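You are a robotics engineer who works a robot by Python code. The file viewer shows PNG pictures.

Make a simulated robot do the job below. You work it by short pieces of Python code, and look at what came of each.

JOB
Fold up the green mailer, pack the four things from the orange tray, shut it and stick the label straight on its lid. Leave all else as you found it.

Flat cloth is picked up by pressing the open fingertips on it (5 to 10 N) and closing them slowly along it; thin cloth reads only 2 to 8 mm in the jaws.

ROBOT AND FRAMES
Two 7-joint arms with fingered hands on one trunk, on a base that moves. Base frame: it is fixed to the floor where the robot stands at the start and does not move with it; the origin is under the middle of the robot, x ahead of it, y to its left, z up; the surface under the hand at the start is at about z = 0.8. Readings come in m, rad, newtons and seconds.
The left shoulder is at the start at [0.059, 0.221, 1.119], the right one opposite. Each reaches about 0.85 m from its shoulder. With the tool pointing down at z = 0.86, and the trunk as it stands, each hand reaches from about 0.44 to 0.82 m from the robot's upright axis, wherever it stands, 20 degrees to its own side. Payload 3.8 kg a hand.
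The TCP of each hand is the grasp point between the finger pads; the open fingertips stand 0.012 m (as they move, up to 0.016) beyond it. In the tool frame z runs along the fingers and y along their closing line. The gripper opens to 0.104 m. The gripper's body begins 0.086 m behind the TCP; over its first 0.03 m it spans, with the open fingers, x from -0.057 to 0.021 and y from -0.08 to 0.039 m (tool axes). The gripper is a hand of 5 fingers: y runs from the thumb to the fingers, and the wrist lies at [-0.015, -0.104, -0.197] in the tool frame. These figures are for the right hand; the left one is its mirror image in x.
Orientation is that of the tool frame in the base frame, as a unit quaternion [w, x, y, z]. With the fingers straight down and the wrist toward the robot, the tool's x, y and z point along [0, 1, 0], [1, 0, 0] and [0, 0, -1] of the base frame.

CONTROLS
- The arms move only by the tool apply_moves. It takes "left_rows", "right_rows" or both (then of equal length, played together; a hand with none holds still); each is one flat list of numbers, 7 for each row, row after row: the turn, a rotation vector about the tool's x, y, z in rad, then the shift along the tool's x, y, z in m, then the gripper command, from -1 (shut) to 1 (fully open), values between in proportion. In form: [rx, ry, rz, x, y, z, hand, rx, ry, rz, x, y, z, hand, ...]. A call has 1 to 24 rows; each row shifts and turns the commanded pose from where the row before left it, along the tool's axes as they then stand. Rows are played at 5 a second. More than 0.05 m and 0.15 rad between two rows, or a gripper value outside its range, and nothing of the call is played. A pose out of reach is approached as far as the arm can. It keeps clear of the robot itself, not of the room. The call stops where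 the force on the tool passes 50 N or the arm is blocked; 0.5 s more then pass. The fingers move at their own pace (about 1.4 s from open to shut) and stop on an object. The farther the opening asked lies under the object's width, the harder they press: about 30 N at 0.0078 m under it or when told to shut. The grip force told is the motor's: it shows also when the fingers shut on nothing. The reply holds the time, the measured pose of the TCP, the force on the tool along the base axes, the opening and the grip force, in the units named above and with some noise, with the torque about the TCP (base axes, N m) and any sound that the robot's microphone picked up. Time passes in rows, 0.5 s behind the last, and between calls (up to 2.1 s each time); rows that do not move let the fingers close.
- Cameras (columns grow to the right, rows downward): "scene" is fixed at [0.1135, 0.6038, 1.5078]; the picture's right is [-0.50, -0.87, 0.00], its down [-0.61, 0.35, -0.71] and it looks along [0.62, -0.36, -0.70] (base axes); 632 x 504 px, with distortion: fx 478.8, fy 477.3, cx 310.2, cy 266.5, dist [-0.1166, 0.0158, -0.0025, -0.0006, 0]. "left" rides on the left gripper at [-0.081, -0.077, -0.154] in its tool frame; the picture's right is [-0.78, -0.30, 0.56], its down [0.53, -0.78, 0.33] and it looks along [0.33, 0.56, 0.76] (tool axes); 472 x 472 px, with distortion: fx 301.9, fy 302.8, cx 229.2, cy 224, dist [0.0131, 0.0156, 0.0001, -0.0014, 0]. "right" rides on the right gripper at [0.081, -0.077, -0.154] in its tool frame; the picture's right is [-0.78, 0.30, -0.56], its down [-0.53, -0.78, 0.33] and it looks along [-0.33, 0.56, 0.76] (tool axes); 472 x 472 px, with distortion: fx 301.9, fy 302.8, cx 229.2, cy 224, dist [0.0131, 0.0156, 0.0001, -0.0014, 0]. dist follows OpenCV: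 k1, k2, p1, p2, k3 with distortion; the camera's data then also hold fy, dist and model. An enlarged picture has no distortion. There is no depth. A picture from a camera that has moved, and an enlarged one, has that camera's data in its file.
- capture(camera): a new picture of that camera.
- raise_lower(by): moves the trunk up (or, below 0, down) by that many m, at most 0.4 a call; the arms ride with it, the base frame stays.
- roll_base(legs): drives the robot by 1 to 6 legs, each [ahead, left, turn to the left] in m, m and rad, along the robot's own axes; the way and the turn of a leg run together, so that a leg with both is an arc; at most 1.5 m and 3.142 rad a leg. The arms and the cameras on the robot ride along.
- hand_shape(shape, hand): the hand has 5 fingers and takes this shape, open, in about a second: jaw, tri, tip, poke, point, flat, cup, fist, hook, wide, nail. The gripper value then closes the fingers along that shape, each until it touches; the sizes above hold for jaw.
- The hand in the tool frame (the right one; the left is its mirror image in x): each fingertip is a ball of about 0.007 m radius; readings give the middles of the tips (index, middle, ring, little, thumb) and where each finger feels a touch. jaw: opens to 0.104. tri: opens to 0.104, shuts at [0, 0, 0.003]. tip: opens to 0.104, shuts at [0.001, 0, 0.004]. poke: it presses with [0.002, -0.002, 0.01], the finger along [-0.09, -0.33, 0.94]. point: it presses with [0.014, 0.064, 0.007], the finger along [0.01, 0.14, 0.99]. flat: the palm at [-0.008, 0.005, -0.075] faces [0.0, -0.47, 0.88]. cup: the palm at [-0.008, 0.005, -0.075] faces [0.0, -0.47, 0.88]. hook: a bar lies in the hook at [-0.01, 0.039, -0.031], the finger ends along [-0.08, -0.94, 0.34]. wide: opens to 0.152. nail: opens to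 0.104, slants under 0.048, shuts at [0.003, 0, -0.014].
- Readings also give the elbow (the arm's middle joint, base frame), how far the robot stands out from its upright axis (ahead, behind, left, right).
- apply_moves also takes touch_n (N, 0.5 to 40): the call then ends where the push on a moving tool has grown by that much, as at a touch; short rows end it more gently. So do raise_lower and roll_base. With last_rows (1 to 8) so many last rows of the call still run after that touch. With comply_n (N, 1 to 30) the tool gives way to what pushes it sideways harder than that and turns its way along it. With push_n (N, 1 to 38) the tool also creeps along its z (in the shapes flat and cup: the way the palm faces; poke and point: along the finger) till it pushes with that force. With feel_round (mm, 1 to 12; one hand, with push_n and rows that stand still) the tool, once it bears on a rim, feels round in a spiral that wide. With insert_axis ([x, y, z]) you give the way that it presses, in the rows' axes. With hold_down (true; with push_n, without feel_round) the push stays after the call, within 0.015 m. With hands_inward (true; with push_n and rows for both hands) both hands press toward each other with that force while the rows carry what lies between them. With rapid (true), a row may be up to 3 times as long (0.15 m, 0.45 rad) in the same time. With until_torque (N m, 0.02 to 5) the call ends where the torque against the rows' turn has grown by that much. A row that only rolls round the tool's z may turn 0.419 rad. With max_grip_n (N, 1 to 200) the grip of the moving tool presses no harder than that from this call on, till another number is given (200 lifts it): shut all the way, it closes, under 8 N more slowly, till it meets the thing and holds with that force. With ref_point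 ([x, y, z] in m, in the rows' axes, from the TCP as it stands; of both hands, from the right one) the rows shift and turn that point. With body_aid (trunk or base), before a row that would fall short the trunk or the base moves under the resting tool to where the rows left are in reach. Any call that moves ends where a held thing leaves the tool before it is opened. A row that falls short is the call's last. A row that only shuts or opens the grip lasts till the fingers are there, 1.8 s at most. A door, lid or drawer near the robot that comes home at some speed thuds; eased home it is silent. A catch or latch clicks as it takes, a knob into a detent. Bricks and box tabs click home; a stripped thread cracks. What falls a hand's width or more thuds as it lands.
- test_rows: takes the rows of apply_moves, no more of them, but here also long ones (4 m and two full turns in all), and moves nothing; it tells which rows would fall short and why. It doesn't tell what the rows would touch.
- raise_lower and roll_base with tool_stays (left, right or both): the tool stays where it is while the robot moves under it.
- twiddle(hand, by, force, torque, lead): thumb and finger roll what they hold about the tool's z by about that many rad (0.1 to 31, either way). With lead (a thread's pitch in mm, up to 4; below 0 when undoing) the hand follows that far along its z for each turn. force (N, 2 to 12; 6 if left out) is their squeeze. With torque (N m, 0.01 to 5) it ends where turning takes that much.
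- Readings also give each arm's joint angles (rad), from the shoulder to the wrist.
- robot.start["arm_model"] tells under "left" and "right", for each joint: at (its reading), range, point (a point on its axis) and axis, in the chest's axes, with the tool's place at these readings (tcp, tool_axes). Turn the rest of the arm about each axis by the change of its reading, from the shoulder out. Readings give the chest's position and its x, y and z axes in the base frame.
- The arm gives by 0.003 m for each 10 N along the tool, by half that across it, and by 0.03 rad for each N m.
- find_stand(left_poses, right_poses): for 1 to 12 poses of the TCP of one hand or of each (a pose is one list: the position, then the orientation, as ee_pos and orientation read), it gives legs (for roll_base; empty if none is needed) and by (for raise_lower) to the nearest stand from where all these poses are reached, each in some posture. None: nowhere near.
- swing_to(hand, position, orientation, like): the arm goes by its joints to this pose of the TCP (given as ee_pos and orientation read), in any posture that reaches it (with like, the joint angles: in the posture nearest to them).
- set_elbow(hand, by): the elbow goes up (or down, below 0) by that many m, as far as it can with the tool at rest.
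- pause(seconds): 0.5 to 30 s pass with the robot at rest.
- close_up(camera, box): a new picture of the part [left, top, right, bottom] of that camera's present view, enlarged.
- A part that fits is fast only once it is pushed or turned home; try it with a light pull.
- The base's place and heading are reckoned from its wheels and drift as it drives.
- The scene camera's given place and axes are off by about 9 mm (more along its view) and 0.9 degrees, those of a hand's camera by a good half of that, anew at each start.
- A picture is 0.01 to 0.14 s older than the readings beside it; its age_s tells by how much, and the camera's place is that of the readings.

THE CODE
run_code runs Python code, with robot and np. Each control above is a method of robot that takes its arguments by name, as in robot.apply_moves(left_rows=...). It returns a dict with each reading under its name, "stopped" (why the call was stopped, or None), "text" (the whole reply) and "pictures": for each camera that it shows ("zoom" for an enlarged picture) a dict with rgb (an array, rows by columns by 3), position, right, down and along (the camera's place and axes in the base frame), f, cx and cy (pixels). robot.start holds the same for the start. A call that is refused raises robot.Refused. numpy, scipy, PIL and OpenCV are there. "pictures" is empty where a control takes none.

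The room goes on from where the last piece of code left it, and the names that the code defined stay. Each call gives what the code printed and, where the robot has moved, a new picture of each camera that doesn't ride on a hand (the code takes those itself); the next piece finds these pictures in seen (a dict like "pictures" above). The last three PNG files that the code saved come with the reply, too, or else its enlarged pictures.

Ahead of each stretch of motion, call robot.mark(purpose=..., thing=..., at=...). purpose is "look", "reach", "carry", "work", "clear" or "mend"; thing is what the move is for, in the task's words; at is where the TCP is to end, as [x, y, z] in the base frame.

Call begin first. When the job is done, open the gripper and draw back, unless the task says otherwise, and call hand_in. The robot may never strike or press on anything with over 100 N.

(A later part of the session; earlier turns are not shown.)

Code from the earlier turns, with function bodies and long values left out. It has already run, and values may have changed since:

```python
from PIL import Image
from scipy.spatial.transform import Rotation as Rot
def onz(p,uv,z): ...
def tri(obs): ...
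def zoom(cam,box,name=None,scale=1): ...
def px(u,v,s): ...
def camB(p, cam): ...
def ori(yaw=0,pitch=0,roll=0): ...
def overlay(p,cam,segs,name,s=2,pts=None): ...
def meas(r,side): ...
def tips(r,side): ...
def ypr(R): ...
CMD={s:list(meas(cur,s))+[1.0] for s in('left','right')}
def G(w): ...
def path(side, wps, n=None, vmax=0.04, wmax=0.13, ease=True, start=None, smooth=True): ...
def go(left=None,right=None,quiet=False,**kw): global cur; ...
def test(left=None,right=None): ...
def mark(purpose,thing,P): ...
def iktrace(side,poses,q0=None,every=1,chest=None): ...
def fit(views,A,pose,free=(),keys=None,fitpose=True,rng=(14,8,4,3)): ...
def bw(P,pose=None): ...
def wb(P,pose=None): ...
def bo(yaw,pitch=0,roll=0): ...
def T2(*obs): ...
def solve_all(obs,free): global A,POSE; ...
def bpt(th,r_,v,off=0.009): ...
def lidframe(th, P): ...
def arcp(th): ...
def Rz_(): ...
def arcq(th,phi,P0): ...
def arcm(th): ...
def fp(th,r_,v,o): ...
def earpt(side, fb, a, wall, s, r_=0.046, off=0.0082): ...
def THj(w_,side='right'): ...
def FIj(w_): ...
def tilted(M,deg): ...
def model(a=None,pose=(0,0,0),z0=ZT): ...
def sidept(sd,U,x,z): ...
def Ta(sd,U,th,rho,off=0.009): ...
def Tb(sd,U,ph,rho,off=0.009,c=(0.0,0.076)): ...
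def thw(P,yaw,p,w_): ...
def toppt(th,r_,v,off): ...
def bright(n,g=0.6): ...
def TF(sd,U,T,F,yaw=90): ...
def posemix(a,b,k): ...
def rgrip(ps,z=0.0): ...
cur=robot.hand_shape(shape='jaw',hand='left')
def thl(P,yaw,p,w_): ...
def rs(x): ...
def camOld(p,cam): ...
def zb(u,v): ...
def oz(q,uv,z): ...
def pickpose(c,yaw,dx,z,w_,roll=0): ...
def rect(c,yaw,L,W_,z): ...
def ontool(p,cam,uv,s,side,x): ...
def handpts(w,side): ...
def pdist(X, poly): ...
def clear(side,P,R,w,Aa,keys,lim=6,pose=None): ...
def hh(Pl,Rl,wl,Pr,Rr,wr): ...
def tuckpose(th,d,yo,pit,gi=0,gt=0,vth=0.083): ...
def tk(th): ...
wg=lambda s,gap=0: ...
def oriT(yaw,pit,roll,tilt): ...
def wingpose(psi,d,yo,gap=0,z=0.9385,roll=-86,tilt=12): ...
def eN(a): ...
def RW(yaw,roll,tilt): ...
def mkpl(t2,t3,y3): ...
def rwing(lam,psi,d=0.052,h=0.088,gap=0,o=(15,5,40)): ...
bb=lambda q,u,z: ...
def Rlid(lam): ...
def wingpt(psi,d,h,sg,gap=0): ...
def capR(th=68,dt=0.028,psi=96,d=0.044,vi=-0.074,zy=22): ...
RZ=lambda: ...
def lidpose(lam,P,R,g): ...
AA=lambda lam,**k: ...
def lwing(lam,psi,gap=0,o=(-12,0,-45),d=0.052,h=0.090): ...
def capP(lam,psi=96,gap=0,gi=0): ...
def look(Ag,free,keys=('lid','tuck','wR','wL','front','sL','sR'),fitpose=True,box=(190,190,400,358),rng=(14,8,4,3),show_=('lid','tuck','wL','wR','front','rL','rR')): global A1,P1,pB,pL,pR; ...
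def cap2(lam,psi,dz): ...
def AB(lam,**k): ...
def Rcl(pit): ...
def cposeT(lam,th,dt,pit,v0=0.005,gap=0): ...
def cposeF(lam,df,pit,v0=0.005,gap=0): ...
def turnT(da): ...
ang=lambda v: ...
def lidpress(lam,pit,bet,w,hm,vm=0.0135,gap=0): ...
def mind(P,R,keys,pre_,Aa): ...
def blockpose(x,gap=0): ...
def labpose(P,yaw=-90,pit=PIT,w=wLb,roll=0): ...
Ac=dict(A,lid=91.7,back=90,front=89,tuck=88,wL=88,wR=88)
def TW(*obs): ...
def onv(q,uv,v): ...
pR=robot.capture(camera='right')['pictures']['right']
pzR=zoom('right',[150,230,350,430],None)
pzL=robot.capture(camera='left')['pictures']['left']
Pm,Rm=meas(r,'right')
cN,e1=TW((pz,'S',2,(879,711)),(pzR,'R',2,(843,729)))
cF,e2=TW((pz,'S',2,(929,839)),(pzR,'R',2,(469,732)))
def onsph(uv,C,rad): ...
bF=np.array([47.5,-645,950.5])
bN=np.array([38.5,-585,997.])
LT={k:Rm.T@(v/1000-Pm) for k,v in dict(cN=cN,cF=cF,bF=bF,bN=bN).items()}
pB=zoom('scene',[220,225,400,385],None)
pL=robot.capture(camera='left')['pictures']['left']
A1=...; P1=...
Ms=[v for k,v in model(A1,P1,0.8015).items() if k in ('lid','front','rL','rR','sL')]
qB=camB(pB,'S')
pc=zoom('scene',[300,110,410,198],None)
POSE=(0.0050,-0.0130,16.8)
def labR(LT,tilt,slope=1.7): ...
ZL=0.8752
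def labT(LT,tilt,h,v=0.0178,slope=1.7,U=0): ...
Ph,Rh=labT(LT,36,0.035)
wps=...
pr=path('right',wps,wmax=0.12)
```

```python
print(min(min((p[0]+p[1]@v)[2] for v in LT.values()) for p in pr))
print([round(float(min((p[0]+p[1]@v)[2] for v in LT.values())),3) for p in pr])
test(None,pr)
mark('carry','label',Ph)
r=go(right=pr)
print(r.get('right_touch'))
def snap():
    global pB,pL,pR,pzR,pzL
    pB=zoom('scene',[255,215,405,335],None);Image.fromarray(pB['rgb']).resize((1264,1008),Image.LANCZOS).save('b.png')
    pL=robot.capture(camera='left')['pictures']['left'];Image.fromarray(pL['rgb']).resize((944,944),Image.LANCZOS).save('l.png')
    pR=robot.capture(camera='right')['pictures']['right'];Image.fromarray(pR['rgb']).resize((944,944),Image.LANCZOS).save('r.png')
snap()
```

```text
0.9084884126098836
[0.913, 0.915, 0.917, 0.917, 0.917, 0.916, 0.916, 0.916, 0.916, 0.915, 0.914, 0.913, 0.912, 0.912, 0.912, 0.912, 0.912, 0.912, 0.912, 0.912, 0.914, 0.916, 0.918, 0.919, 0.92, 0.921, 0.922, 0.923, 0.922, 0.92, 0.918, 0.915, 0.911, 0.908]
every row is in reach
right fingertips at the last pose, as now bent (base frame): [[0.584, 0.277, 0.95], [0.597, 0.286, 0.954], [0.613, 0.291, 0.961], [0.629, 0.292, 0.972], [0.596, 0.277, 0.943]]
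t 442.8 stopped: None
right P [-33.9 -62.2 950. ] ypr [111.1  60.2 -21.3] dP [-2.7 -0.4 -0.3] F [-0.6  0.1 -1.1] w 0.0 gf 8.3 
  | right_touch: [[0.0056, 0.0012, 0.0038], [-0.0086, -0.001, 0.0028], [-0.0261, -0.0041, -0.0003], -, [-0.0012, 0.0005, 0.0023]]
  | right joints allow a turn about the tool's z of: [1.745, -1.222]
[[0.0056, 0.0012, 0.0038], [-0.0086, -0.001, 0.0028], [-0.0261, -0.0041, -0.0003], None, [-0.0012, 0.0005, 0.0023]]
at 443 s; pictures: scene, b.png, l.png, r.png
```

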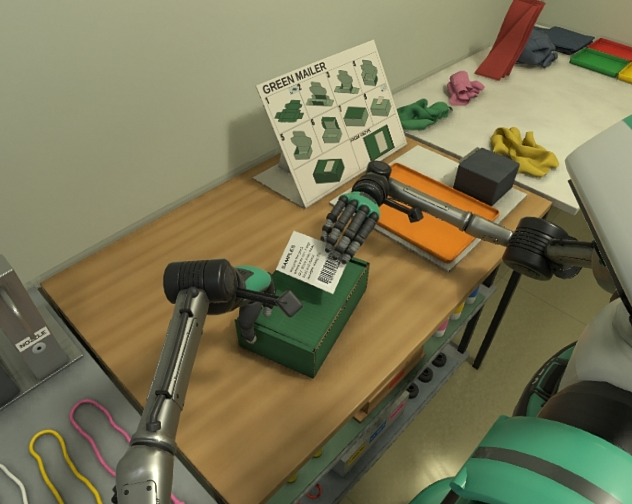

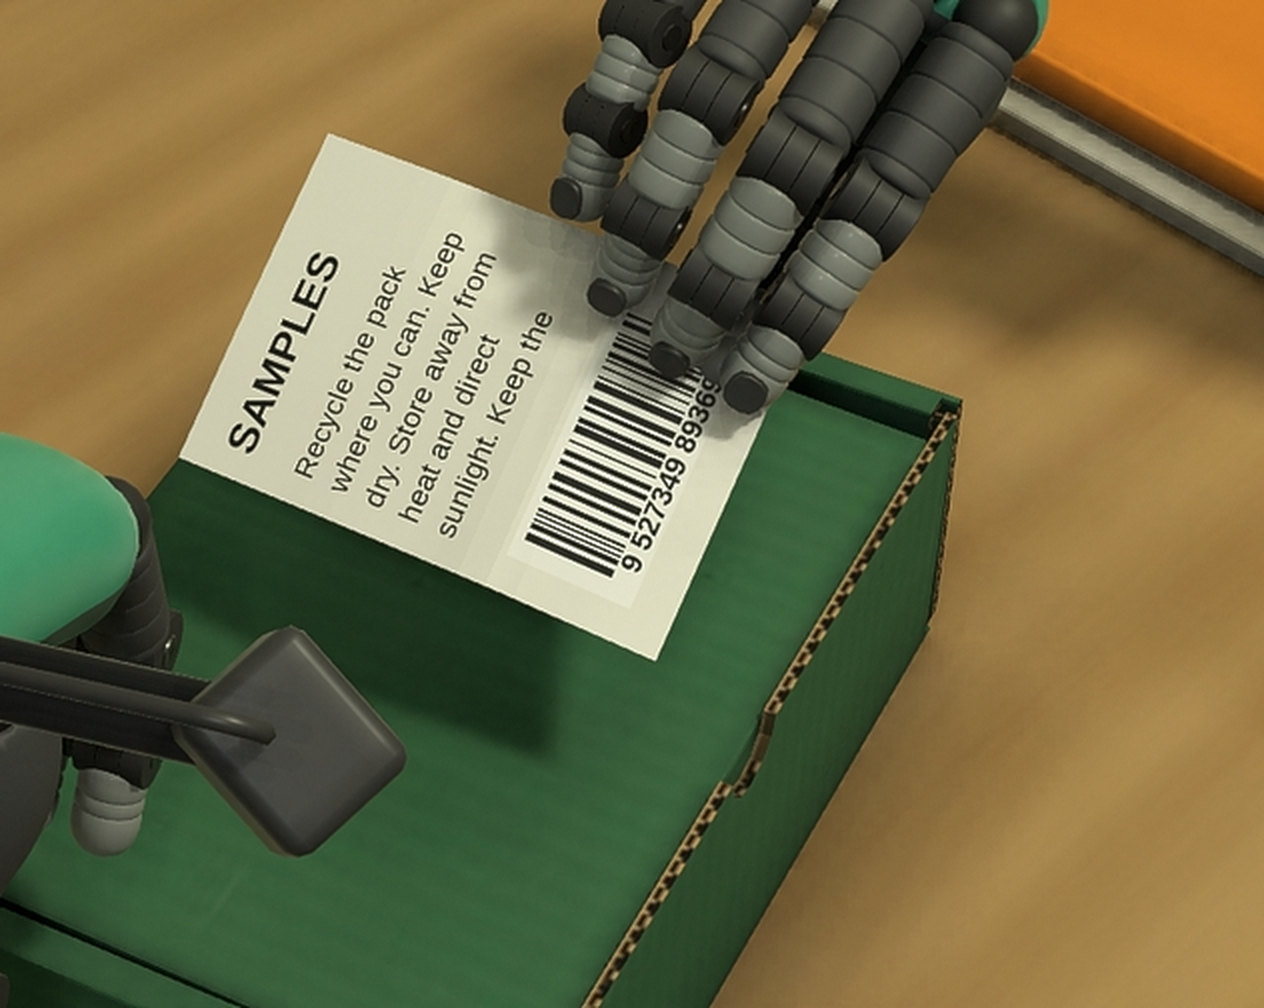

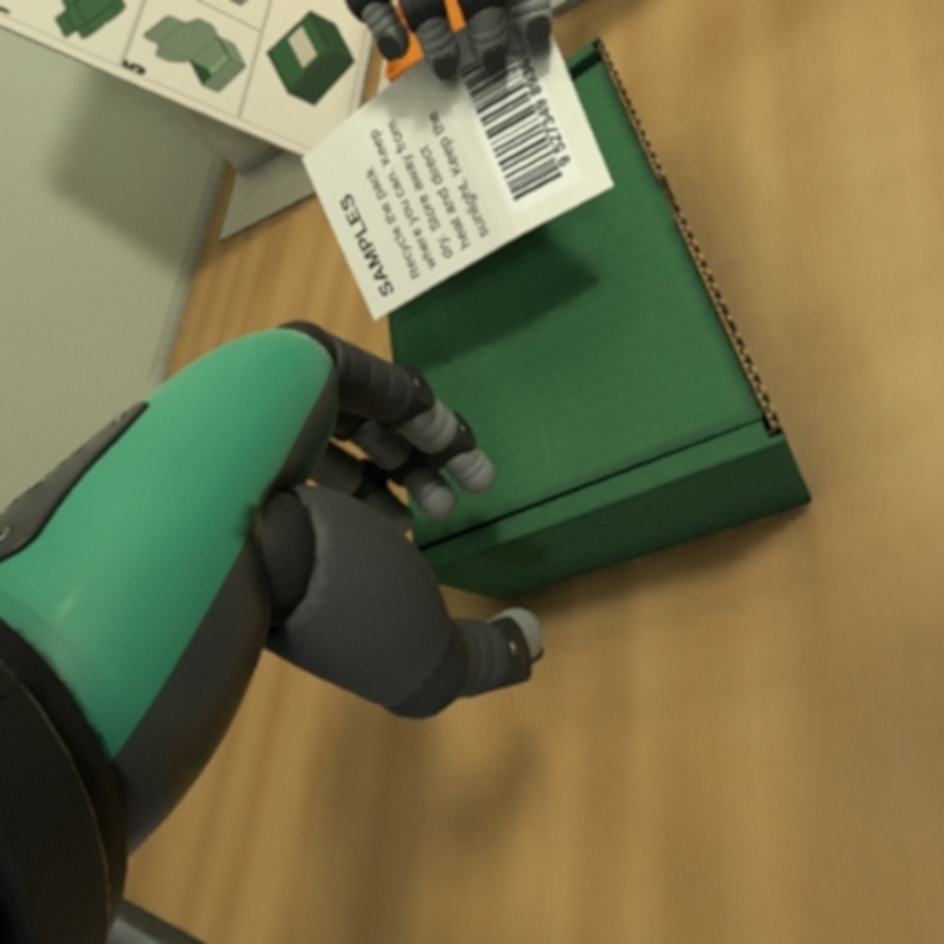

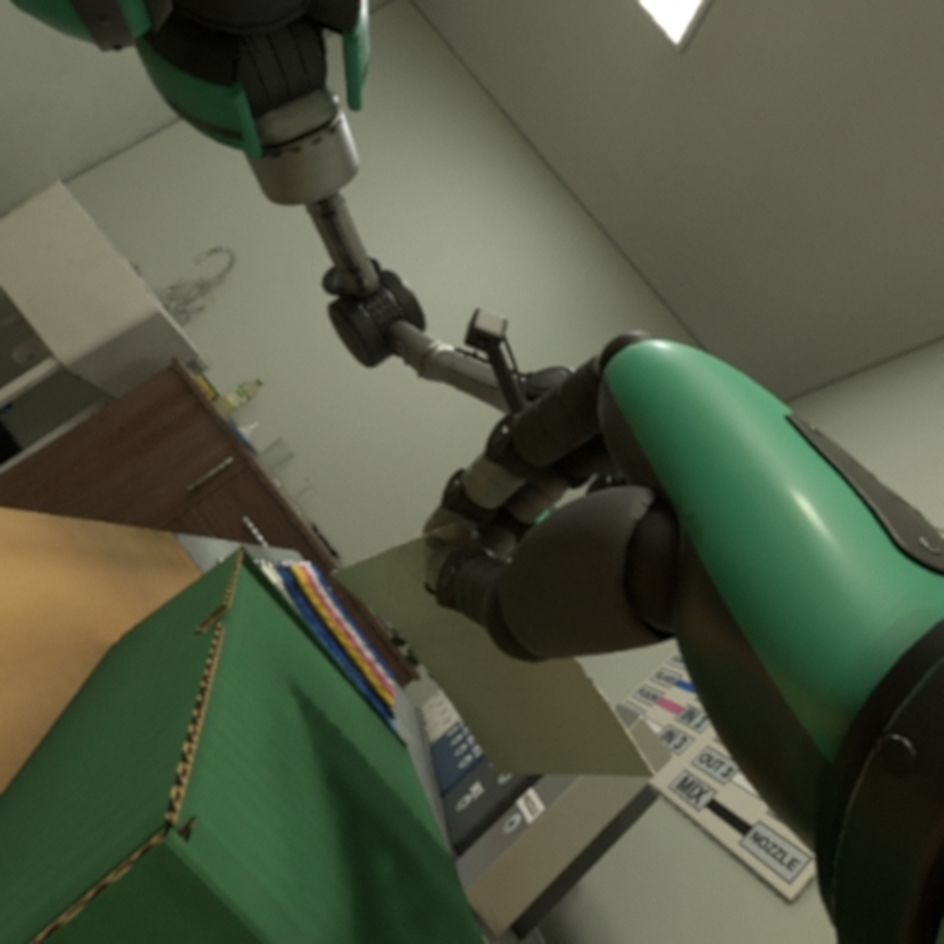

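```python
pzL=zoom('left',[135,0,335,200],None);Image.fromarray(pzL['rgb']).resize((944,944),Image.LANCZOS).save('lz.png')
pzR=zoom('right',[150,230,350,430],None)
im=np.clip((pzR['rgb']/255.)**0.6*255,0,255).astype(np.uint8)
Image.fromarray(im).resize((944,944),Image.LANCZOS).save('rz.png')
```

```text
at 443 s; pictures: lz.png, rz.png
```

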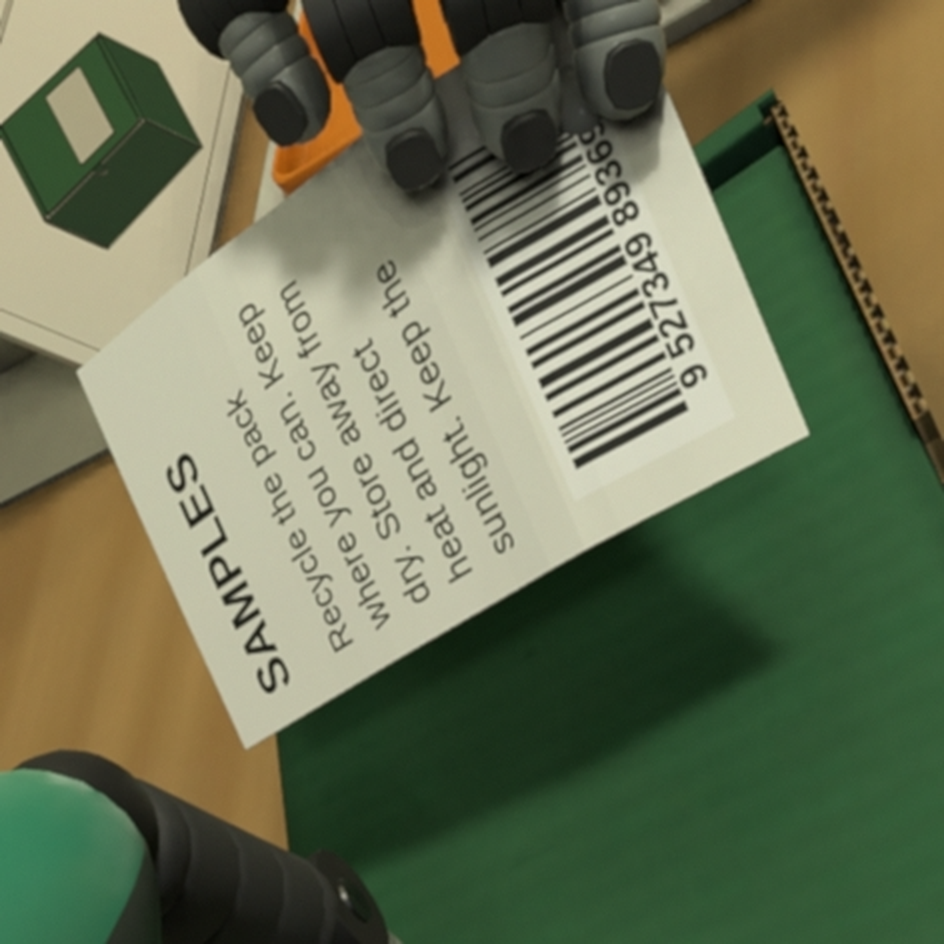

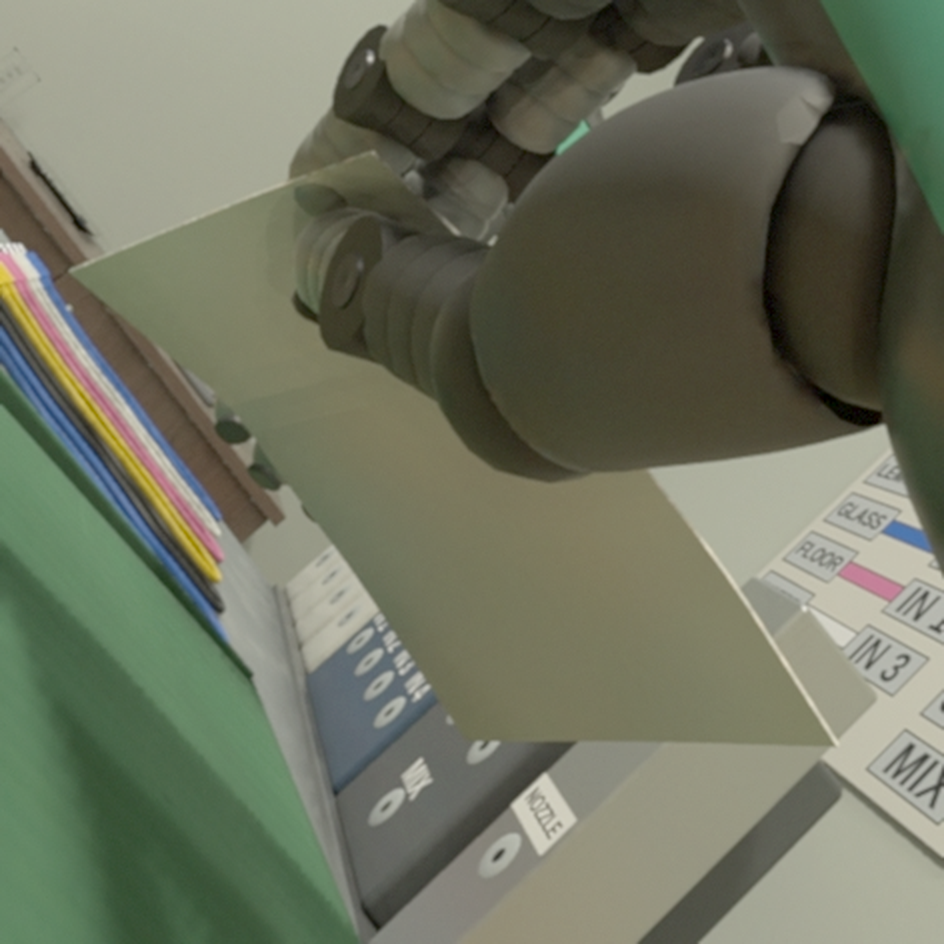

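```python
O3={'bF':[(pB,'S',2,(656,660)),(pzL,'L',2,(809,434)),(pzR,'R',2,(70,271))],
    'cF':[(pB,'S',2,(179,458)),(pzL,'L',2,(246,749)),(pzR,'R',2,(466,740))],
    'cN':[(pB,'S',2,(328,133)),(pzL,'L',2,(77,372)),(pzR,'R',2,(837,745))]}
C3={}
for k,o in O3.items():
    print(k,'all',T2(*o),'SR',T2(o[0],o[2]),'LR',T2(o[1],o[2]),'SL',T2(o[0],o[1]))
    C3[k]=T2(*o)[0]
print(np.linalg.norm(C3['bF']-C3['cF']),np.linalg.norm(C3['cN']-C3['cF']))
# check with the box's own corner seen by S and L
print('box corner',T2((pB,'S',2,(962,402)),(pzL,'L',2,(772,91))))
Pm,Rm=meas(r,'right');print('predicted',{k:np.round(wb(Pm+Rm@v)*1000,1) for k,v in LT.items()})
print(np.round(wb(tips(r,'right'))*1000,1))
```

```text
bF all (array([-58.9,  14.8, 910.8]), np.float64(2.8)) SR (array([-59.3,  14.3, 911. ]), np.float64(1.2)) LR (array([-58.4,  16. , 911.1]), np.float64(0.2)) SL (array([-57.9,  10.3, 905.9]), np.float64(0.0))
cF all (array([ 53.3,  11.4, 914. ]), np.float64(1.5)) SR (array([ 53.2,  11.2, 914. ]), np.float64(1.3)) LR (array([ 53.4,  11.7, 913.9]), np.float64(0.9)) SL (array([ 54.5,   9.7, 912.6]), np.float64(0.5))
cN all (array([ 50.1, -50.5, 957.7]), np.float64(2.8)) SR (array([ 49.8, -50.8, 957.8]), np.float64(3.0)) LR (array([ 50.2, -49.8, 957.5]), np.float64(0.8)) SL (array([ 51.9, -53.9, 955.7]), np.float64(0.7))
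112.29710592887066 75.83890821998958
box corner (array([ -74.6, -121.2,  873.4]), np.float64(1.3))
predicted {'cN': array([ 52. , -44.3, 957.5]), 'cF': array([ 55.1,  18.2, 911.8]), 'bF': array([-60.2,  18.3, 908.3]), 'bN': array([-63.1, -43.9, 952.6])}
[[-58.1 -29.8 950.1]
 [-43.9 -30.1 955.8]
 [-27.3 -34.1 961.8]
 [-13.7 -42.5 973.4]
 [-48.8 -37.6 944.4]]
at 443 s; pictures: none, as the robot has not moved
```

```python
qS=camB(pB,'S');qR=camB(pzR,'R');qL=camB(pzL,'L')
def edge3(qa,ptsA,qb,polyB):
    out=[]
    polyB=np.array(polyB,float);dense=np.concatenate([np.linspace(polyB[i],polyB[i+1],200) for i in range(len(polyB)-1)])
    for u in ptsA:
        best=None
        for w in dense[::2]:
            X,e=tri([(qa,px(*u,2)),(qb,px(*w,2))]);s=np.abs(e).sum()
            if best is None or s<best[0]: best=(s,X)
        out.append(wb(best[1])*1000)
    return np.array(out)
ptsR=[(70,271),(150,339),(228,408),(290,487),(340,553),(400,645),(466,740)]
E=edge3(qR,ptsR,qS,[(680,671),(656,660),(483,583),(330,518),(179,458),(150,446)])
print(np.round(E,1),np.linalg.norm(np.diff(E,axis=0),axis=1).sum())
E2=edge3(qR,ptsR,qL,[(830,424),(809,434),(585,550),(420,644),(246,749),(220,764)])
print(np.round(E2,1),np.linalg.norm(np.diff(E2,axis=0),axis=1).sum())
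Image.fromarray(np.clip((pzR['rgb']/255.)**0.6*255,0,255).astype(np.uint8)[110:400,10:270]).resize((1040,1160),Image.LANCZOS).save('rz.png')
```

```text
[[-58.9  14.6 911.1]
 [-40.7  15.7 914.2]
 [-22.1  16.6 917.1]
 [ -4.2  15.4 916.9]
 [ 10.8  14.2 916.6]
 [ 30.6  12.2 914.9]
 [ 52.2  10.5 913.7]] 111.94790972493874
[[-58.5  16.  911. ]
 [-40.4  17.1 914.1]
 [-21.4  18.1 917. ]
 [ -3.5  16.8 916.9]
 [ 11.6  15.6 916.6]
 [ 31.3  13.2 914.9]
 [ 52.7  11.2 913.7]] 112.20345904455512
at 443 s; pictures: rz.png
```

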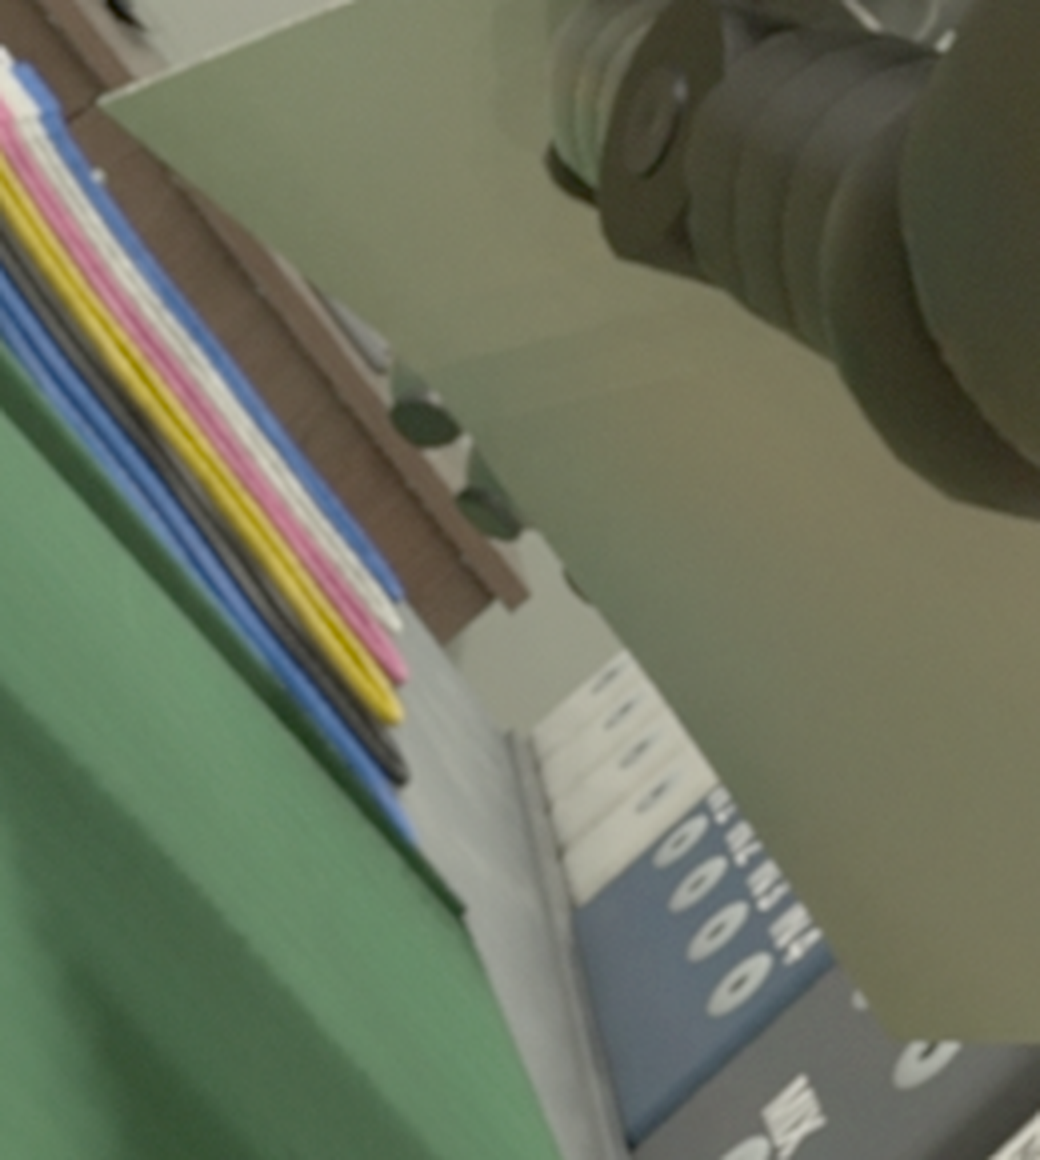

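```python
Pm,Rm=meas(r,'right')
LT2={k:Rm.T@(bw(v/1000)-Pm) for k,v in C3.items()}
LT2['bN']=LT2['bF']+(LT['bN']-LT['bF'])
print({k:np.round(v*1000,1) for k,v in LT2.items()})
ZL=0.8757
TILT=37
def landing(t,d=0.007,tilt=TILT):
    P,R=labT(LT2,tilt,0.0,v=0.0175,slope=1.9,U=0.0)
    Rb=Rot.from_euler('z',POSE[2],degrees=True).as_matrix()
    n=Rb@np.array([0,np.sin(np.radians(tilt)),np.cos(np.radians(tilt))]);a=Rb@np.array([1.,0,0])
    ax=np.cross(a,-n);Q=Rot.from_rotvec(ax/np.linalg.norm(ax)*d/0.1125).as_matrix()
    b=P+R@LT2['bF']
    return b+Q@(P-b)+n*t,Q@R
for t in (0.013,0.007,0):
    P,R=landing(t);print(t,np.round(wb(P)*1000,1),np.round(ypr(R),1),{k:np.round(wb(P+R@v)*1000,1) for k,v in LT2.items()})
hp=handpts(0.0,'right');print({k:round(float(((P+v[:,:3]@R.T)[:,2]-v[:,3]).min()),3) for k,v in hp.items() if k[0] in 'twc'})
P,R=landing(0.013)
mark('carry','label',landing(0)[0])
r=go(right=path('right',[(P,R,None)],n=6))
Pm,Rm=meas(r,'right');print({k:np.round(wb(Pm+Rm@v)*1000,1) for k,v in LT2.items()})
def snap2():
    global pB,pzR,pzL
    pB=zoom('scene',[255,215,405,335],None);Image.fromarray(pB['rgb']).resize((1264,1008),Image.LANCZOS).save('b.png')
    pzL=zoom('left',[135,20,335,220],None);Image.fromarray(pzL['rgb']).resize((944,944),Image.LANCZOS).save('lz.png')
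    pzR=zoom('right',[150,230,350,430],None)
    Image.fromarray(np.clip((pzR['rgb']/255.)**0.6*255,0,255).astype(np.uint8)).resize((944,944),Image.LANCZOS).save('rz.png')
snap2()
```

```text
{'bF': array([17.6, -5.1, 61.8]), 'cF': array([-87.5, -43.7,  70.3]), 'cN': array([-96.1, -36.4,  -4.7]), 'bN': array([  8.5,   2.3, -13.7])}
0.013 [-47.2 -24.3 924.5] [111.2  58.7 -18.6] {'bF': array([-56.1,  25.3, 884.2]), 'cF': array([ 56.1,  21.1, 882.4]), 'cN': array([ 54.5, -39.5, 927.9]), 'bN': array([-57.4, -35.6, 930.4])}
0.007 [-47.2 -27.9 919.7] [111.2  58.7 -18.6] {'bF': array([-56.1,  21.7, 879.4]), 'cF': array([ 56.1,  17.5, 877.6]), 'cN': array([ 54.5, -43.1, 923.1]), 'bN': array([-57.4, -39.2, 925.6])}
0 [-47.2 -32.1 914.1] [111.2  58.7 -18.6] {'bF': array([-56.1,  17.5, 873.8]), 'cF': array([ 56.1,  13.3, 872. ]), 'cN': array([ 54.5, -47.3, 917.5]), 'bN': array([-57.4, -43.4, 920. ])}
{'t0': 0.889, 't1': 0.889, 't2': 0.89, 't3': 0.904, 'w0': 0.892, 'c0': 0.88}
t 444.4 stopped: None
right P [-34.3 -50.8 923.2] ypr [111.1  58.7 -18.7] dP [-1.2 -0.9 -1.3] F [ 0.7 -0.2  0.3] w 0.0 gf 8.1 
  | right_touch: [[0.0074, 0.0022, 0.0043], [-0.0091, -0.0013, 0.0023], [-0.0265, -0.004, -0.0007], -, [-0.0007, -0.0005, 0.0034]]
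  | right joints allow a turn about the tool's z of: [1.745, -1.222]
{'bF': array([-57.4,  24.8, 882.9]), 'cF': array([ 54.8,  20.5, 881.2]), 'cN': array([ 53.1, -40.1, 926.8]), 'bN': array([-58.7, -36.1, 929.1])}
at 444 s; pictures: scene, b.png, lz.png, rz.png
```

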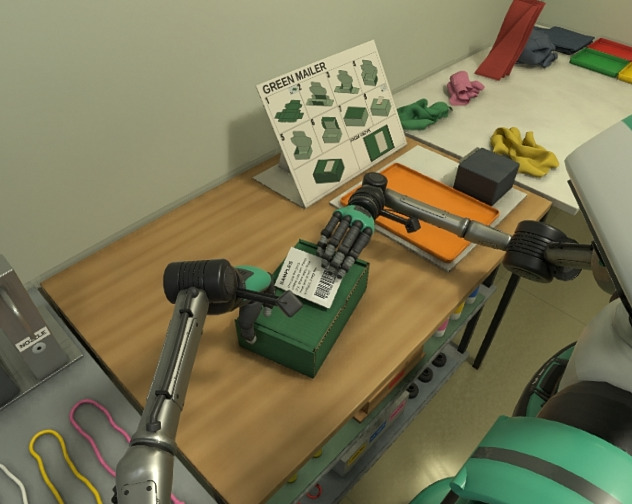

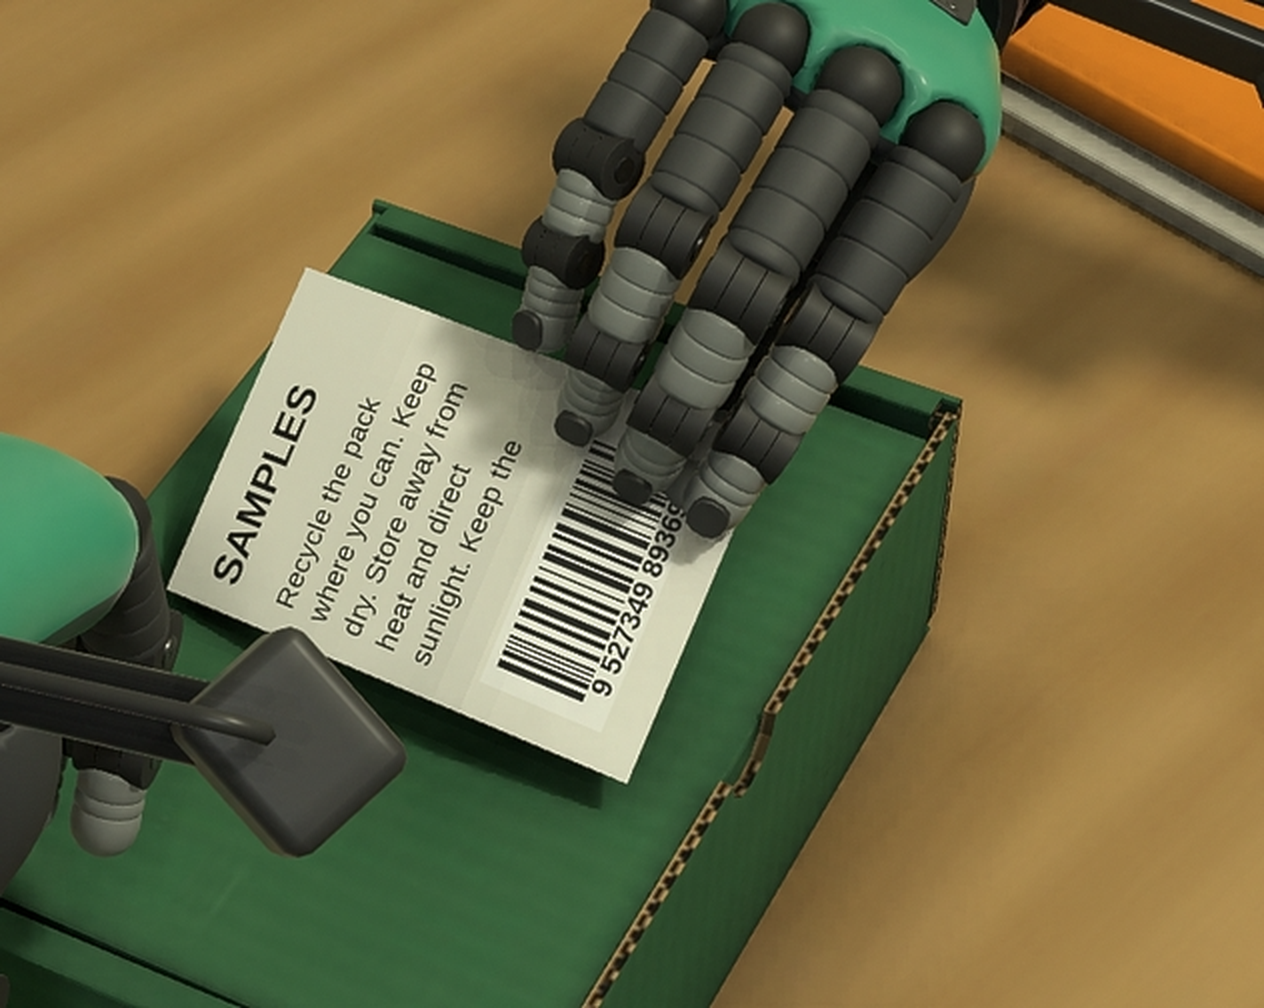

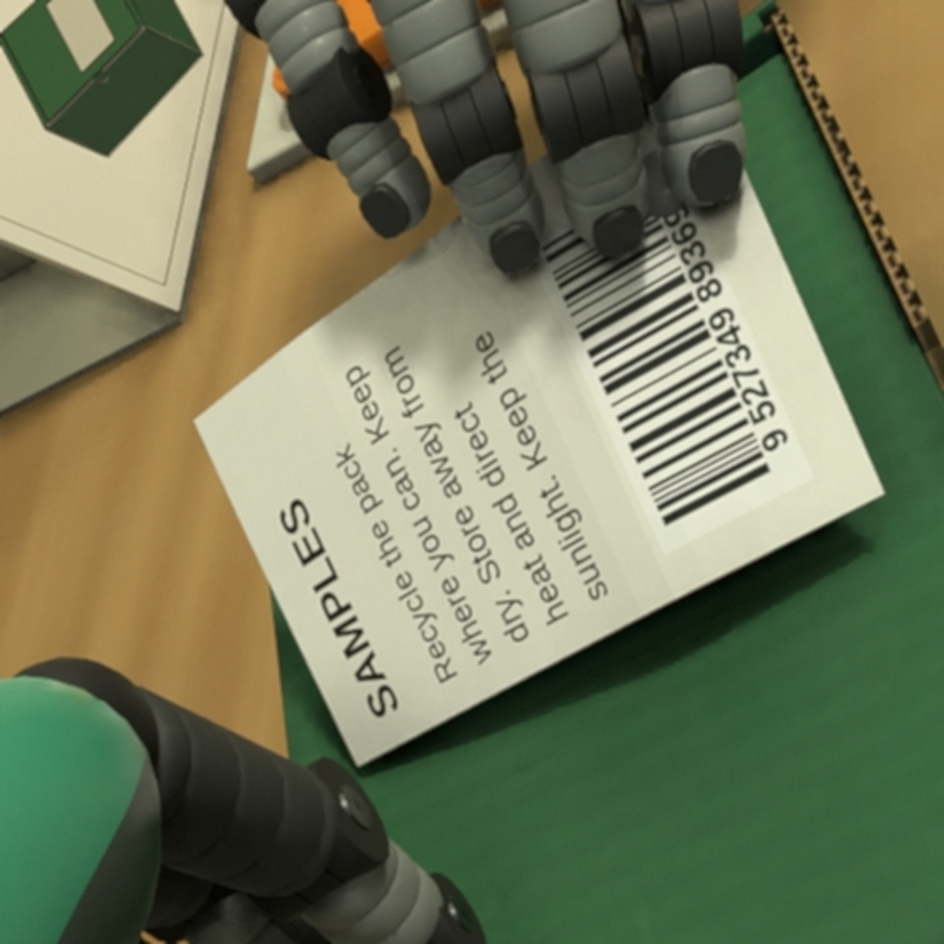

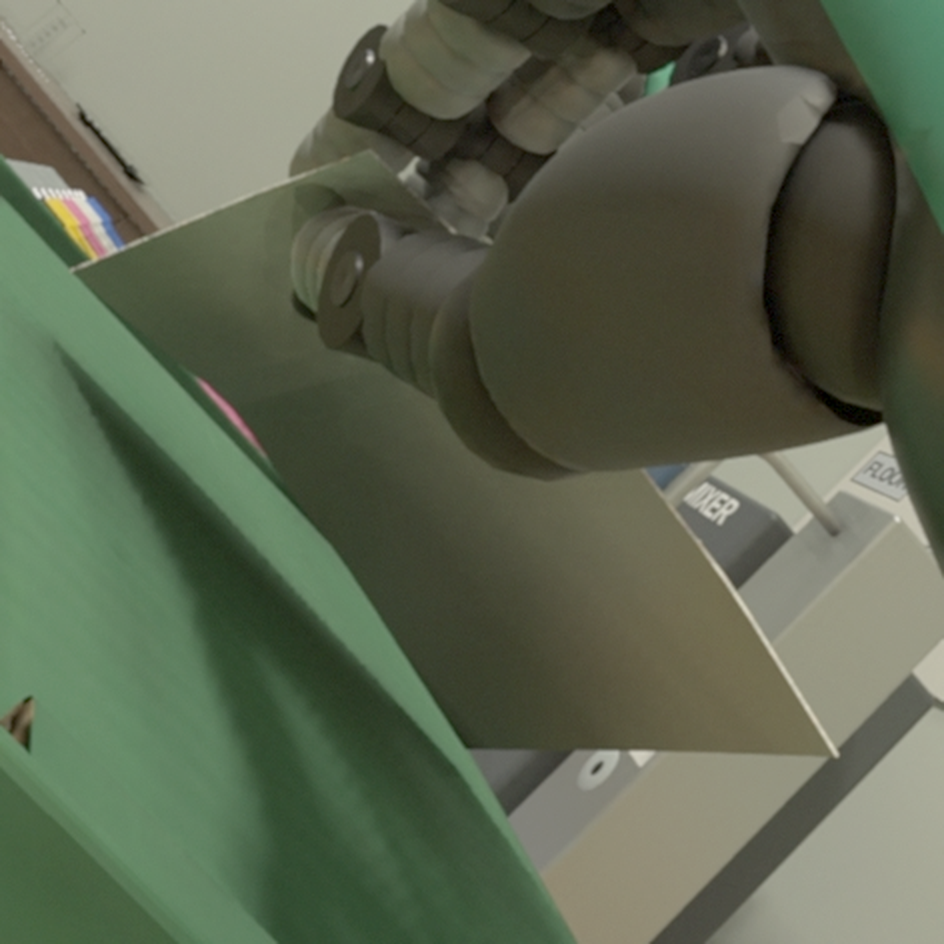

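```python
O3={'bF':[(pB,'S',2,(627,783)),(pzL,'L',2,(885,492)),(pzR,'R',2,(70,271))],
    'cF':[(pB,'S',2,(167,589)),(pzL,'L',2,(358,767)),(pzR,'R',2,(467,747))],
    'cN':[(pB,'S',2,(307,267)),(pzL,'L',2,(194,421)),(pzR,'R',2,(838,756))],
    'shadow b':[(pB,'S',2,(601,807)),(pzL,'L',2,(874,543)),(pzR,'R',2,(50,338))]}
for k,o in O3.items():
    print(k,'all',T2(*o),'SR',T2(o[0],o[2]),'LR',T2(o[1],o[2]))
qS=camB(pB,'S');qR=camB(pzR,'R');qL=camB(pzL,'L')
print('shadow c',T2((pzL,'L',2,(352,772)),(pzR,'R',2,(458,770))))
for z in (0.874,0.876,0.878): print(z,bb(qS,(627,783),z),bb(qS,(167,589),z))
```

```text
bF all (array([-58.8,  25.4, 883.2]), np.float64(2.1)) SR (array([-59.2,  25.1, 883.3]), np.float64(0.6)) LR (array([-58.6,  26. , 883.2]), np.float64(2.0))
cF all (array([ 53.2,  19.9, 881. ]), np.float64(3.4)) SR (array([ 52.9,  19.7, 880.9]), np.float64(3.0)) LR (array([ 53. ,  20.3, 880.7]), np.float64(2.1))
cN all (array([ 50.9, -40.9, 926.1]), np.float64(5.1)) SR (array([ 50.5, -41.2, 926. ]), np.float64(4.8)) LR (array([ 51. , -40. , 925.8]), np.float64(2.6))
shadow b all (array([-53. ,  25.8, 873.5]), np.float64(1.6)) SR (array([-53.3,  25.6, 873.6]), np.float64(1.2)) LR (array([-52.6,  26.3, 873.7]), np.float64(0.4))
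shadow c (array([ 55.2,  19.2, 877.8]), np.float64(5.4))
0.874 [-55.9  17.8 874. ] [ 57.5  13.4 874. ]
0.876 [-56.5  19.3 876. ] [ 56.5  15.  876. ]
0.878 [-57.2  20.9 878. ] [ 55.5  16.5 878. ]
at 444 s; pictures: none, as the robot has not moved
```

```python
P0,R0,g0=CMD['right']
Rb=Rot.from_euler('z',POSE[2],degrees=True).as_matrix()
wps=[(P0+Rb@np.array([0.0023,-0.0024,-0.0032]),None,None),(P0+Rb@np.array([0.0025,-0.0076,-0.0100]),None,None),(P0+Rb@np.array([0.0025,-0.0105,-0.0155]),None,None)]
mark('carry','label',wps[-1][0])
r=go(right=path('right',wps,n=7,ease=False),touch_n=4)
print(np.round(wb(meas(r,'right')[0])*1000,1))
snap2()
```

```text
t 446.3 stopped: None
right P [-28.6 -59.7 908.5] ypr [111.3  58.6 -18.7] dP [-0.9 -0.5 -0.5] F [ 0.2 -0.1  0.3] w 0.0 gf 7.8 
  | right_touch: [[0.0067, 0.001, 0.004], [-0.009, -0.0007, 0.0037], [-0.026, -0.004, -0.0011], -, [-0.0003, 0.0, 0.0028]]
  | right joints allow a turn about the tool's z of: [1.745, -1.222]
[-45.7 -35.  908.5]
at 446 s; pictures: scene, b.png, lz.png, rz.png
```

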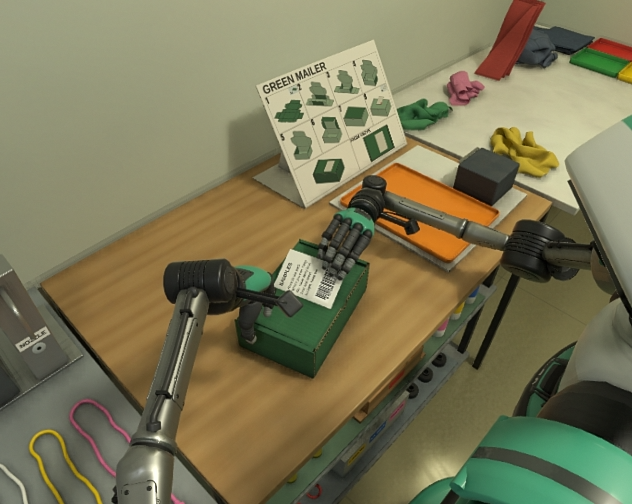

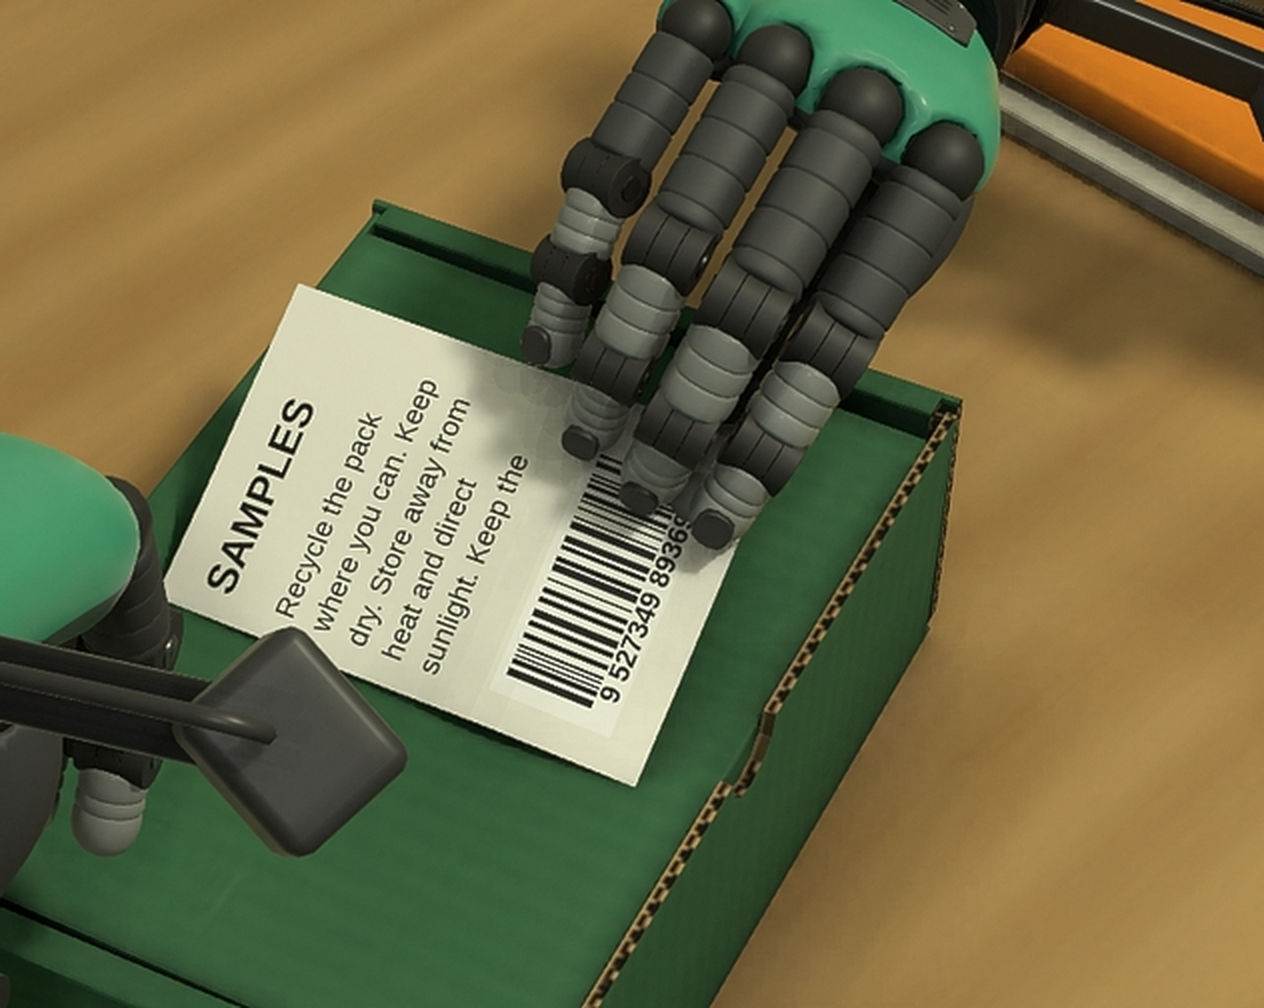

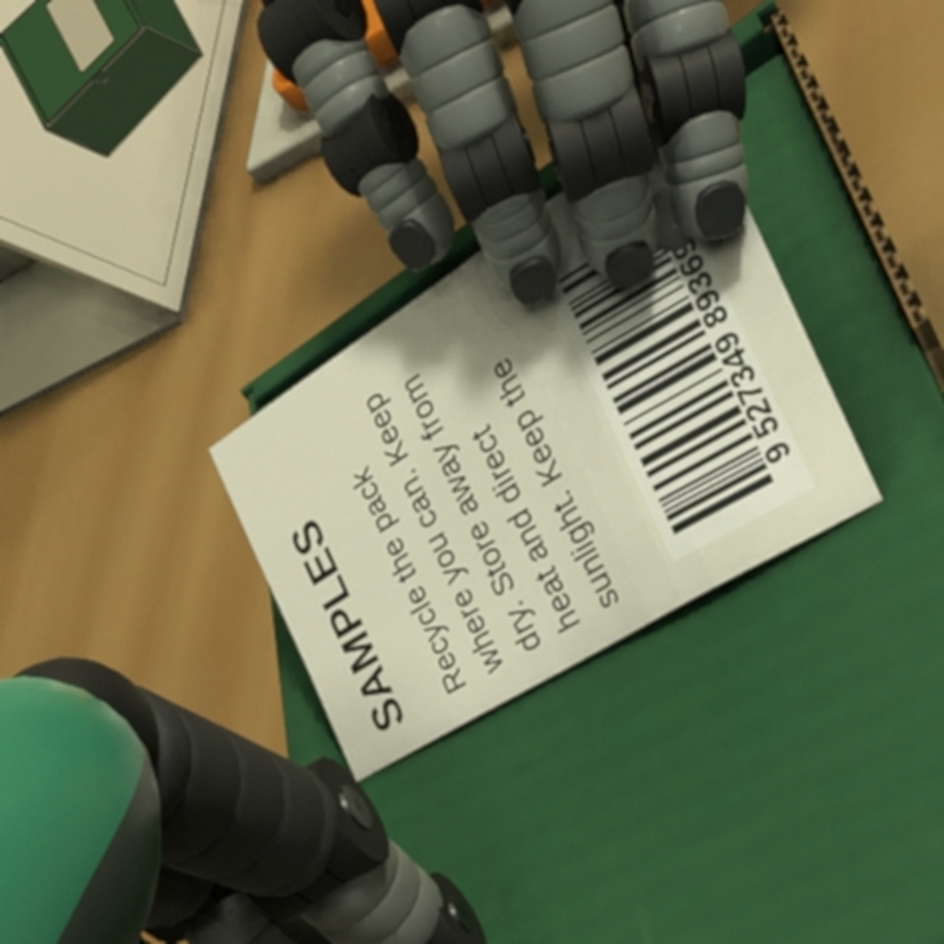

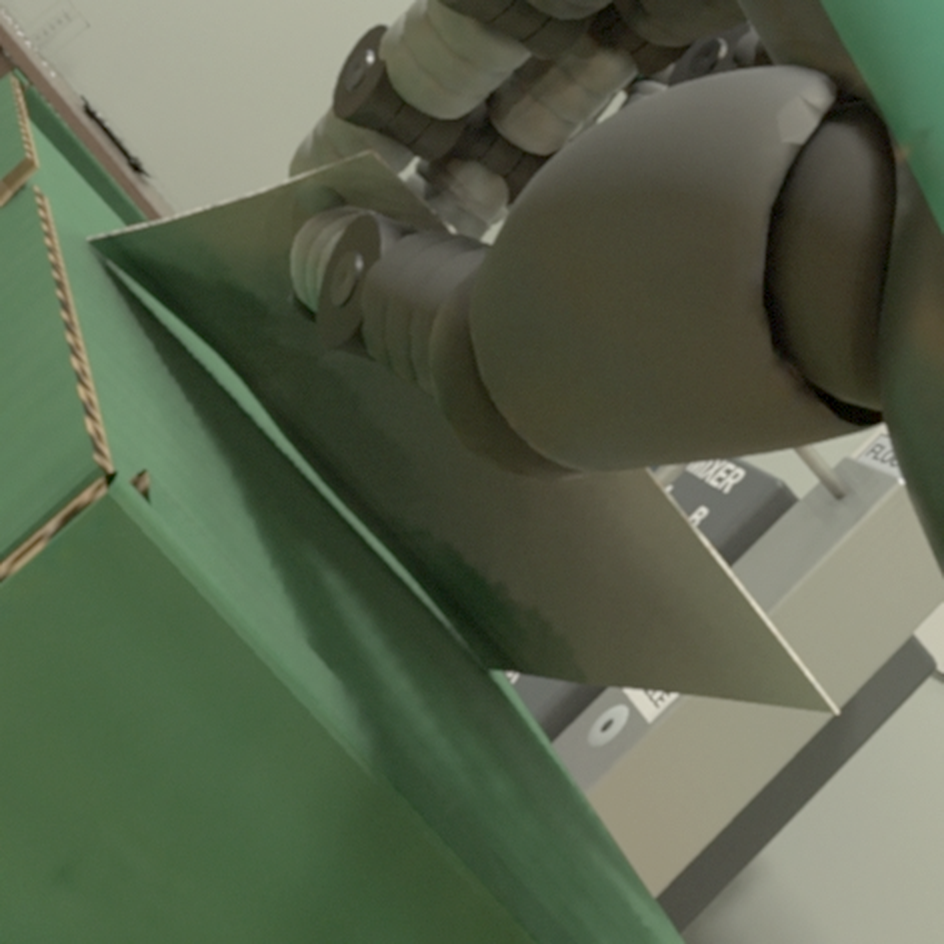

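```python
O3={'bF':[(pB,'S',2,(636,786)),(pzL,'L',2,(882,498)),(pzR,'R',2,(88,240))],
    'cF':[(pzL,'L',2,(358,780)),(pzR,'R',2,(491,670))],
    'cN':[(pB,'S',2,(299,284)),(pzL,'L',2,(208,449)),(pzR,'R',2,(839,714))]}
for k,o in O3.items(): print(k,'all',T2(*o))
qS=camB(pB,'S');qR=camB(pzR,'R');qL=camB(pzL,'L')
print('S',bb(qS,(636,786),0.874),bb(qS,(172,603),0.878),'L',bb(qL,(882,498),0.874),bb(qL,(358,780),0.878))
rl=cur
print(cur['left_fingertips'],cur['left_gripper_width'],CMD['left'][2],G(0.041))
FT=np.array(cur['left_fingertips'])
def lidz(U): return 0.8756+U*0.04
def lpose(U,v,h,pit=-6,roll=0,yaw=-90):
    # middle fingertip's ball rests h above the lid at box (U,v)
    R=bo(yaw,pit,roll);return [bw([U,v,lidz(U)+0.0072+h])-R@FT[1],R,CMD['left'][2]]
for pit,roll in [(-6,0),(-6,5),(-6,-5),(-10,0)]:
    R=Rb@ori(-90,pit,0);R=Rot.from_rotvec(Rb@np.array([0,np.radians(roll),0])).as_matrix()@R
    P=bw([0,0.0105,lidz(0)+0.0072])-R@FT[1]
    T=np.array([wb(P+R@t) for t in FT]);print(pit,roll,np.round(ypr(R),1),np.round(T[:,:2]*1000).tolist(),np.round((T[:,2]-lidz(T[:,0])-0.0072)*1000,1))
```

```text
bF all (array([-56.8,  18.5, 874.9]), np.float64(3.4))
cF all (array([ 56.7,  19.6, 878.1]), np.float64(1.9))
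cN all (array([ 56.2, -45.7, 916.7]), np.float64(1.7))
S [-57.9  17.7 874. ] [ 52.4  19.6 878. ] L [-56.4  18.5 874. ] [ 56.   20.2 878. ]
[[-0.006, 0.0279, 0.0038], [0.0106, 0.0279, 0.0038], [0.0285, 0.0283, -0.0004], [0.043, 0.0299, -0.0112], [-0.0001, -0.028, 0.0028]] 0.0391 -0.21153846153846145 -0.21153846153846145
-6 0 [-73.2  -6.    0. ] [[-17.0, 10.0], [-0.0, 11.0], [18.0, 10.0], [32.0, 7.0], [-11.0, 66.0]] [ 0.7 -0.   3.4 13.4  7.3]
-6 5 [-73.2  -6.   -5. ] [[-17.0, 10.0], [0.0, 11.0], [18.0, 10.0], [34.0, 7.0], [-10.0, 66.0]] [ 2.1 -0.   1.8 10.5  8.1]
-6 -5 [-73.2  -6.    5. ] [[-17.0, 10.0], [-0.0, 11.0], [17.0, 10.0], [31.0, 7.0], [-11.0, 66.0]] [-0.8 -0.   5.  16.2  6.3]
-10 0 [-73.2 -10.    0. ] [[-17.0, 10.0], [-0.0, 11.0], [18.0, 9.0], [32.0, 6.0], [-11.0, 65.0]] [ 0.7 -0.   3.4 13.1 11.1]
at 446 s; pictures: none, as the robot has not moved
```

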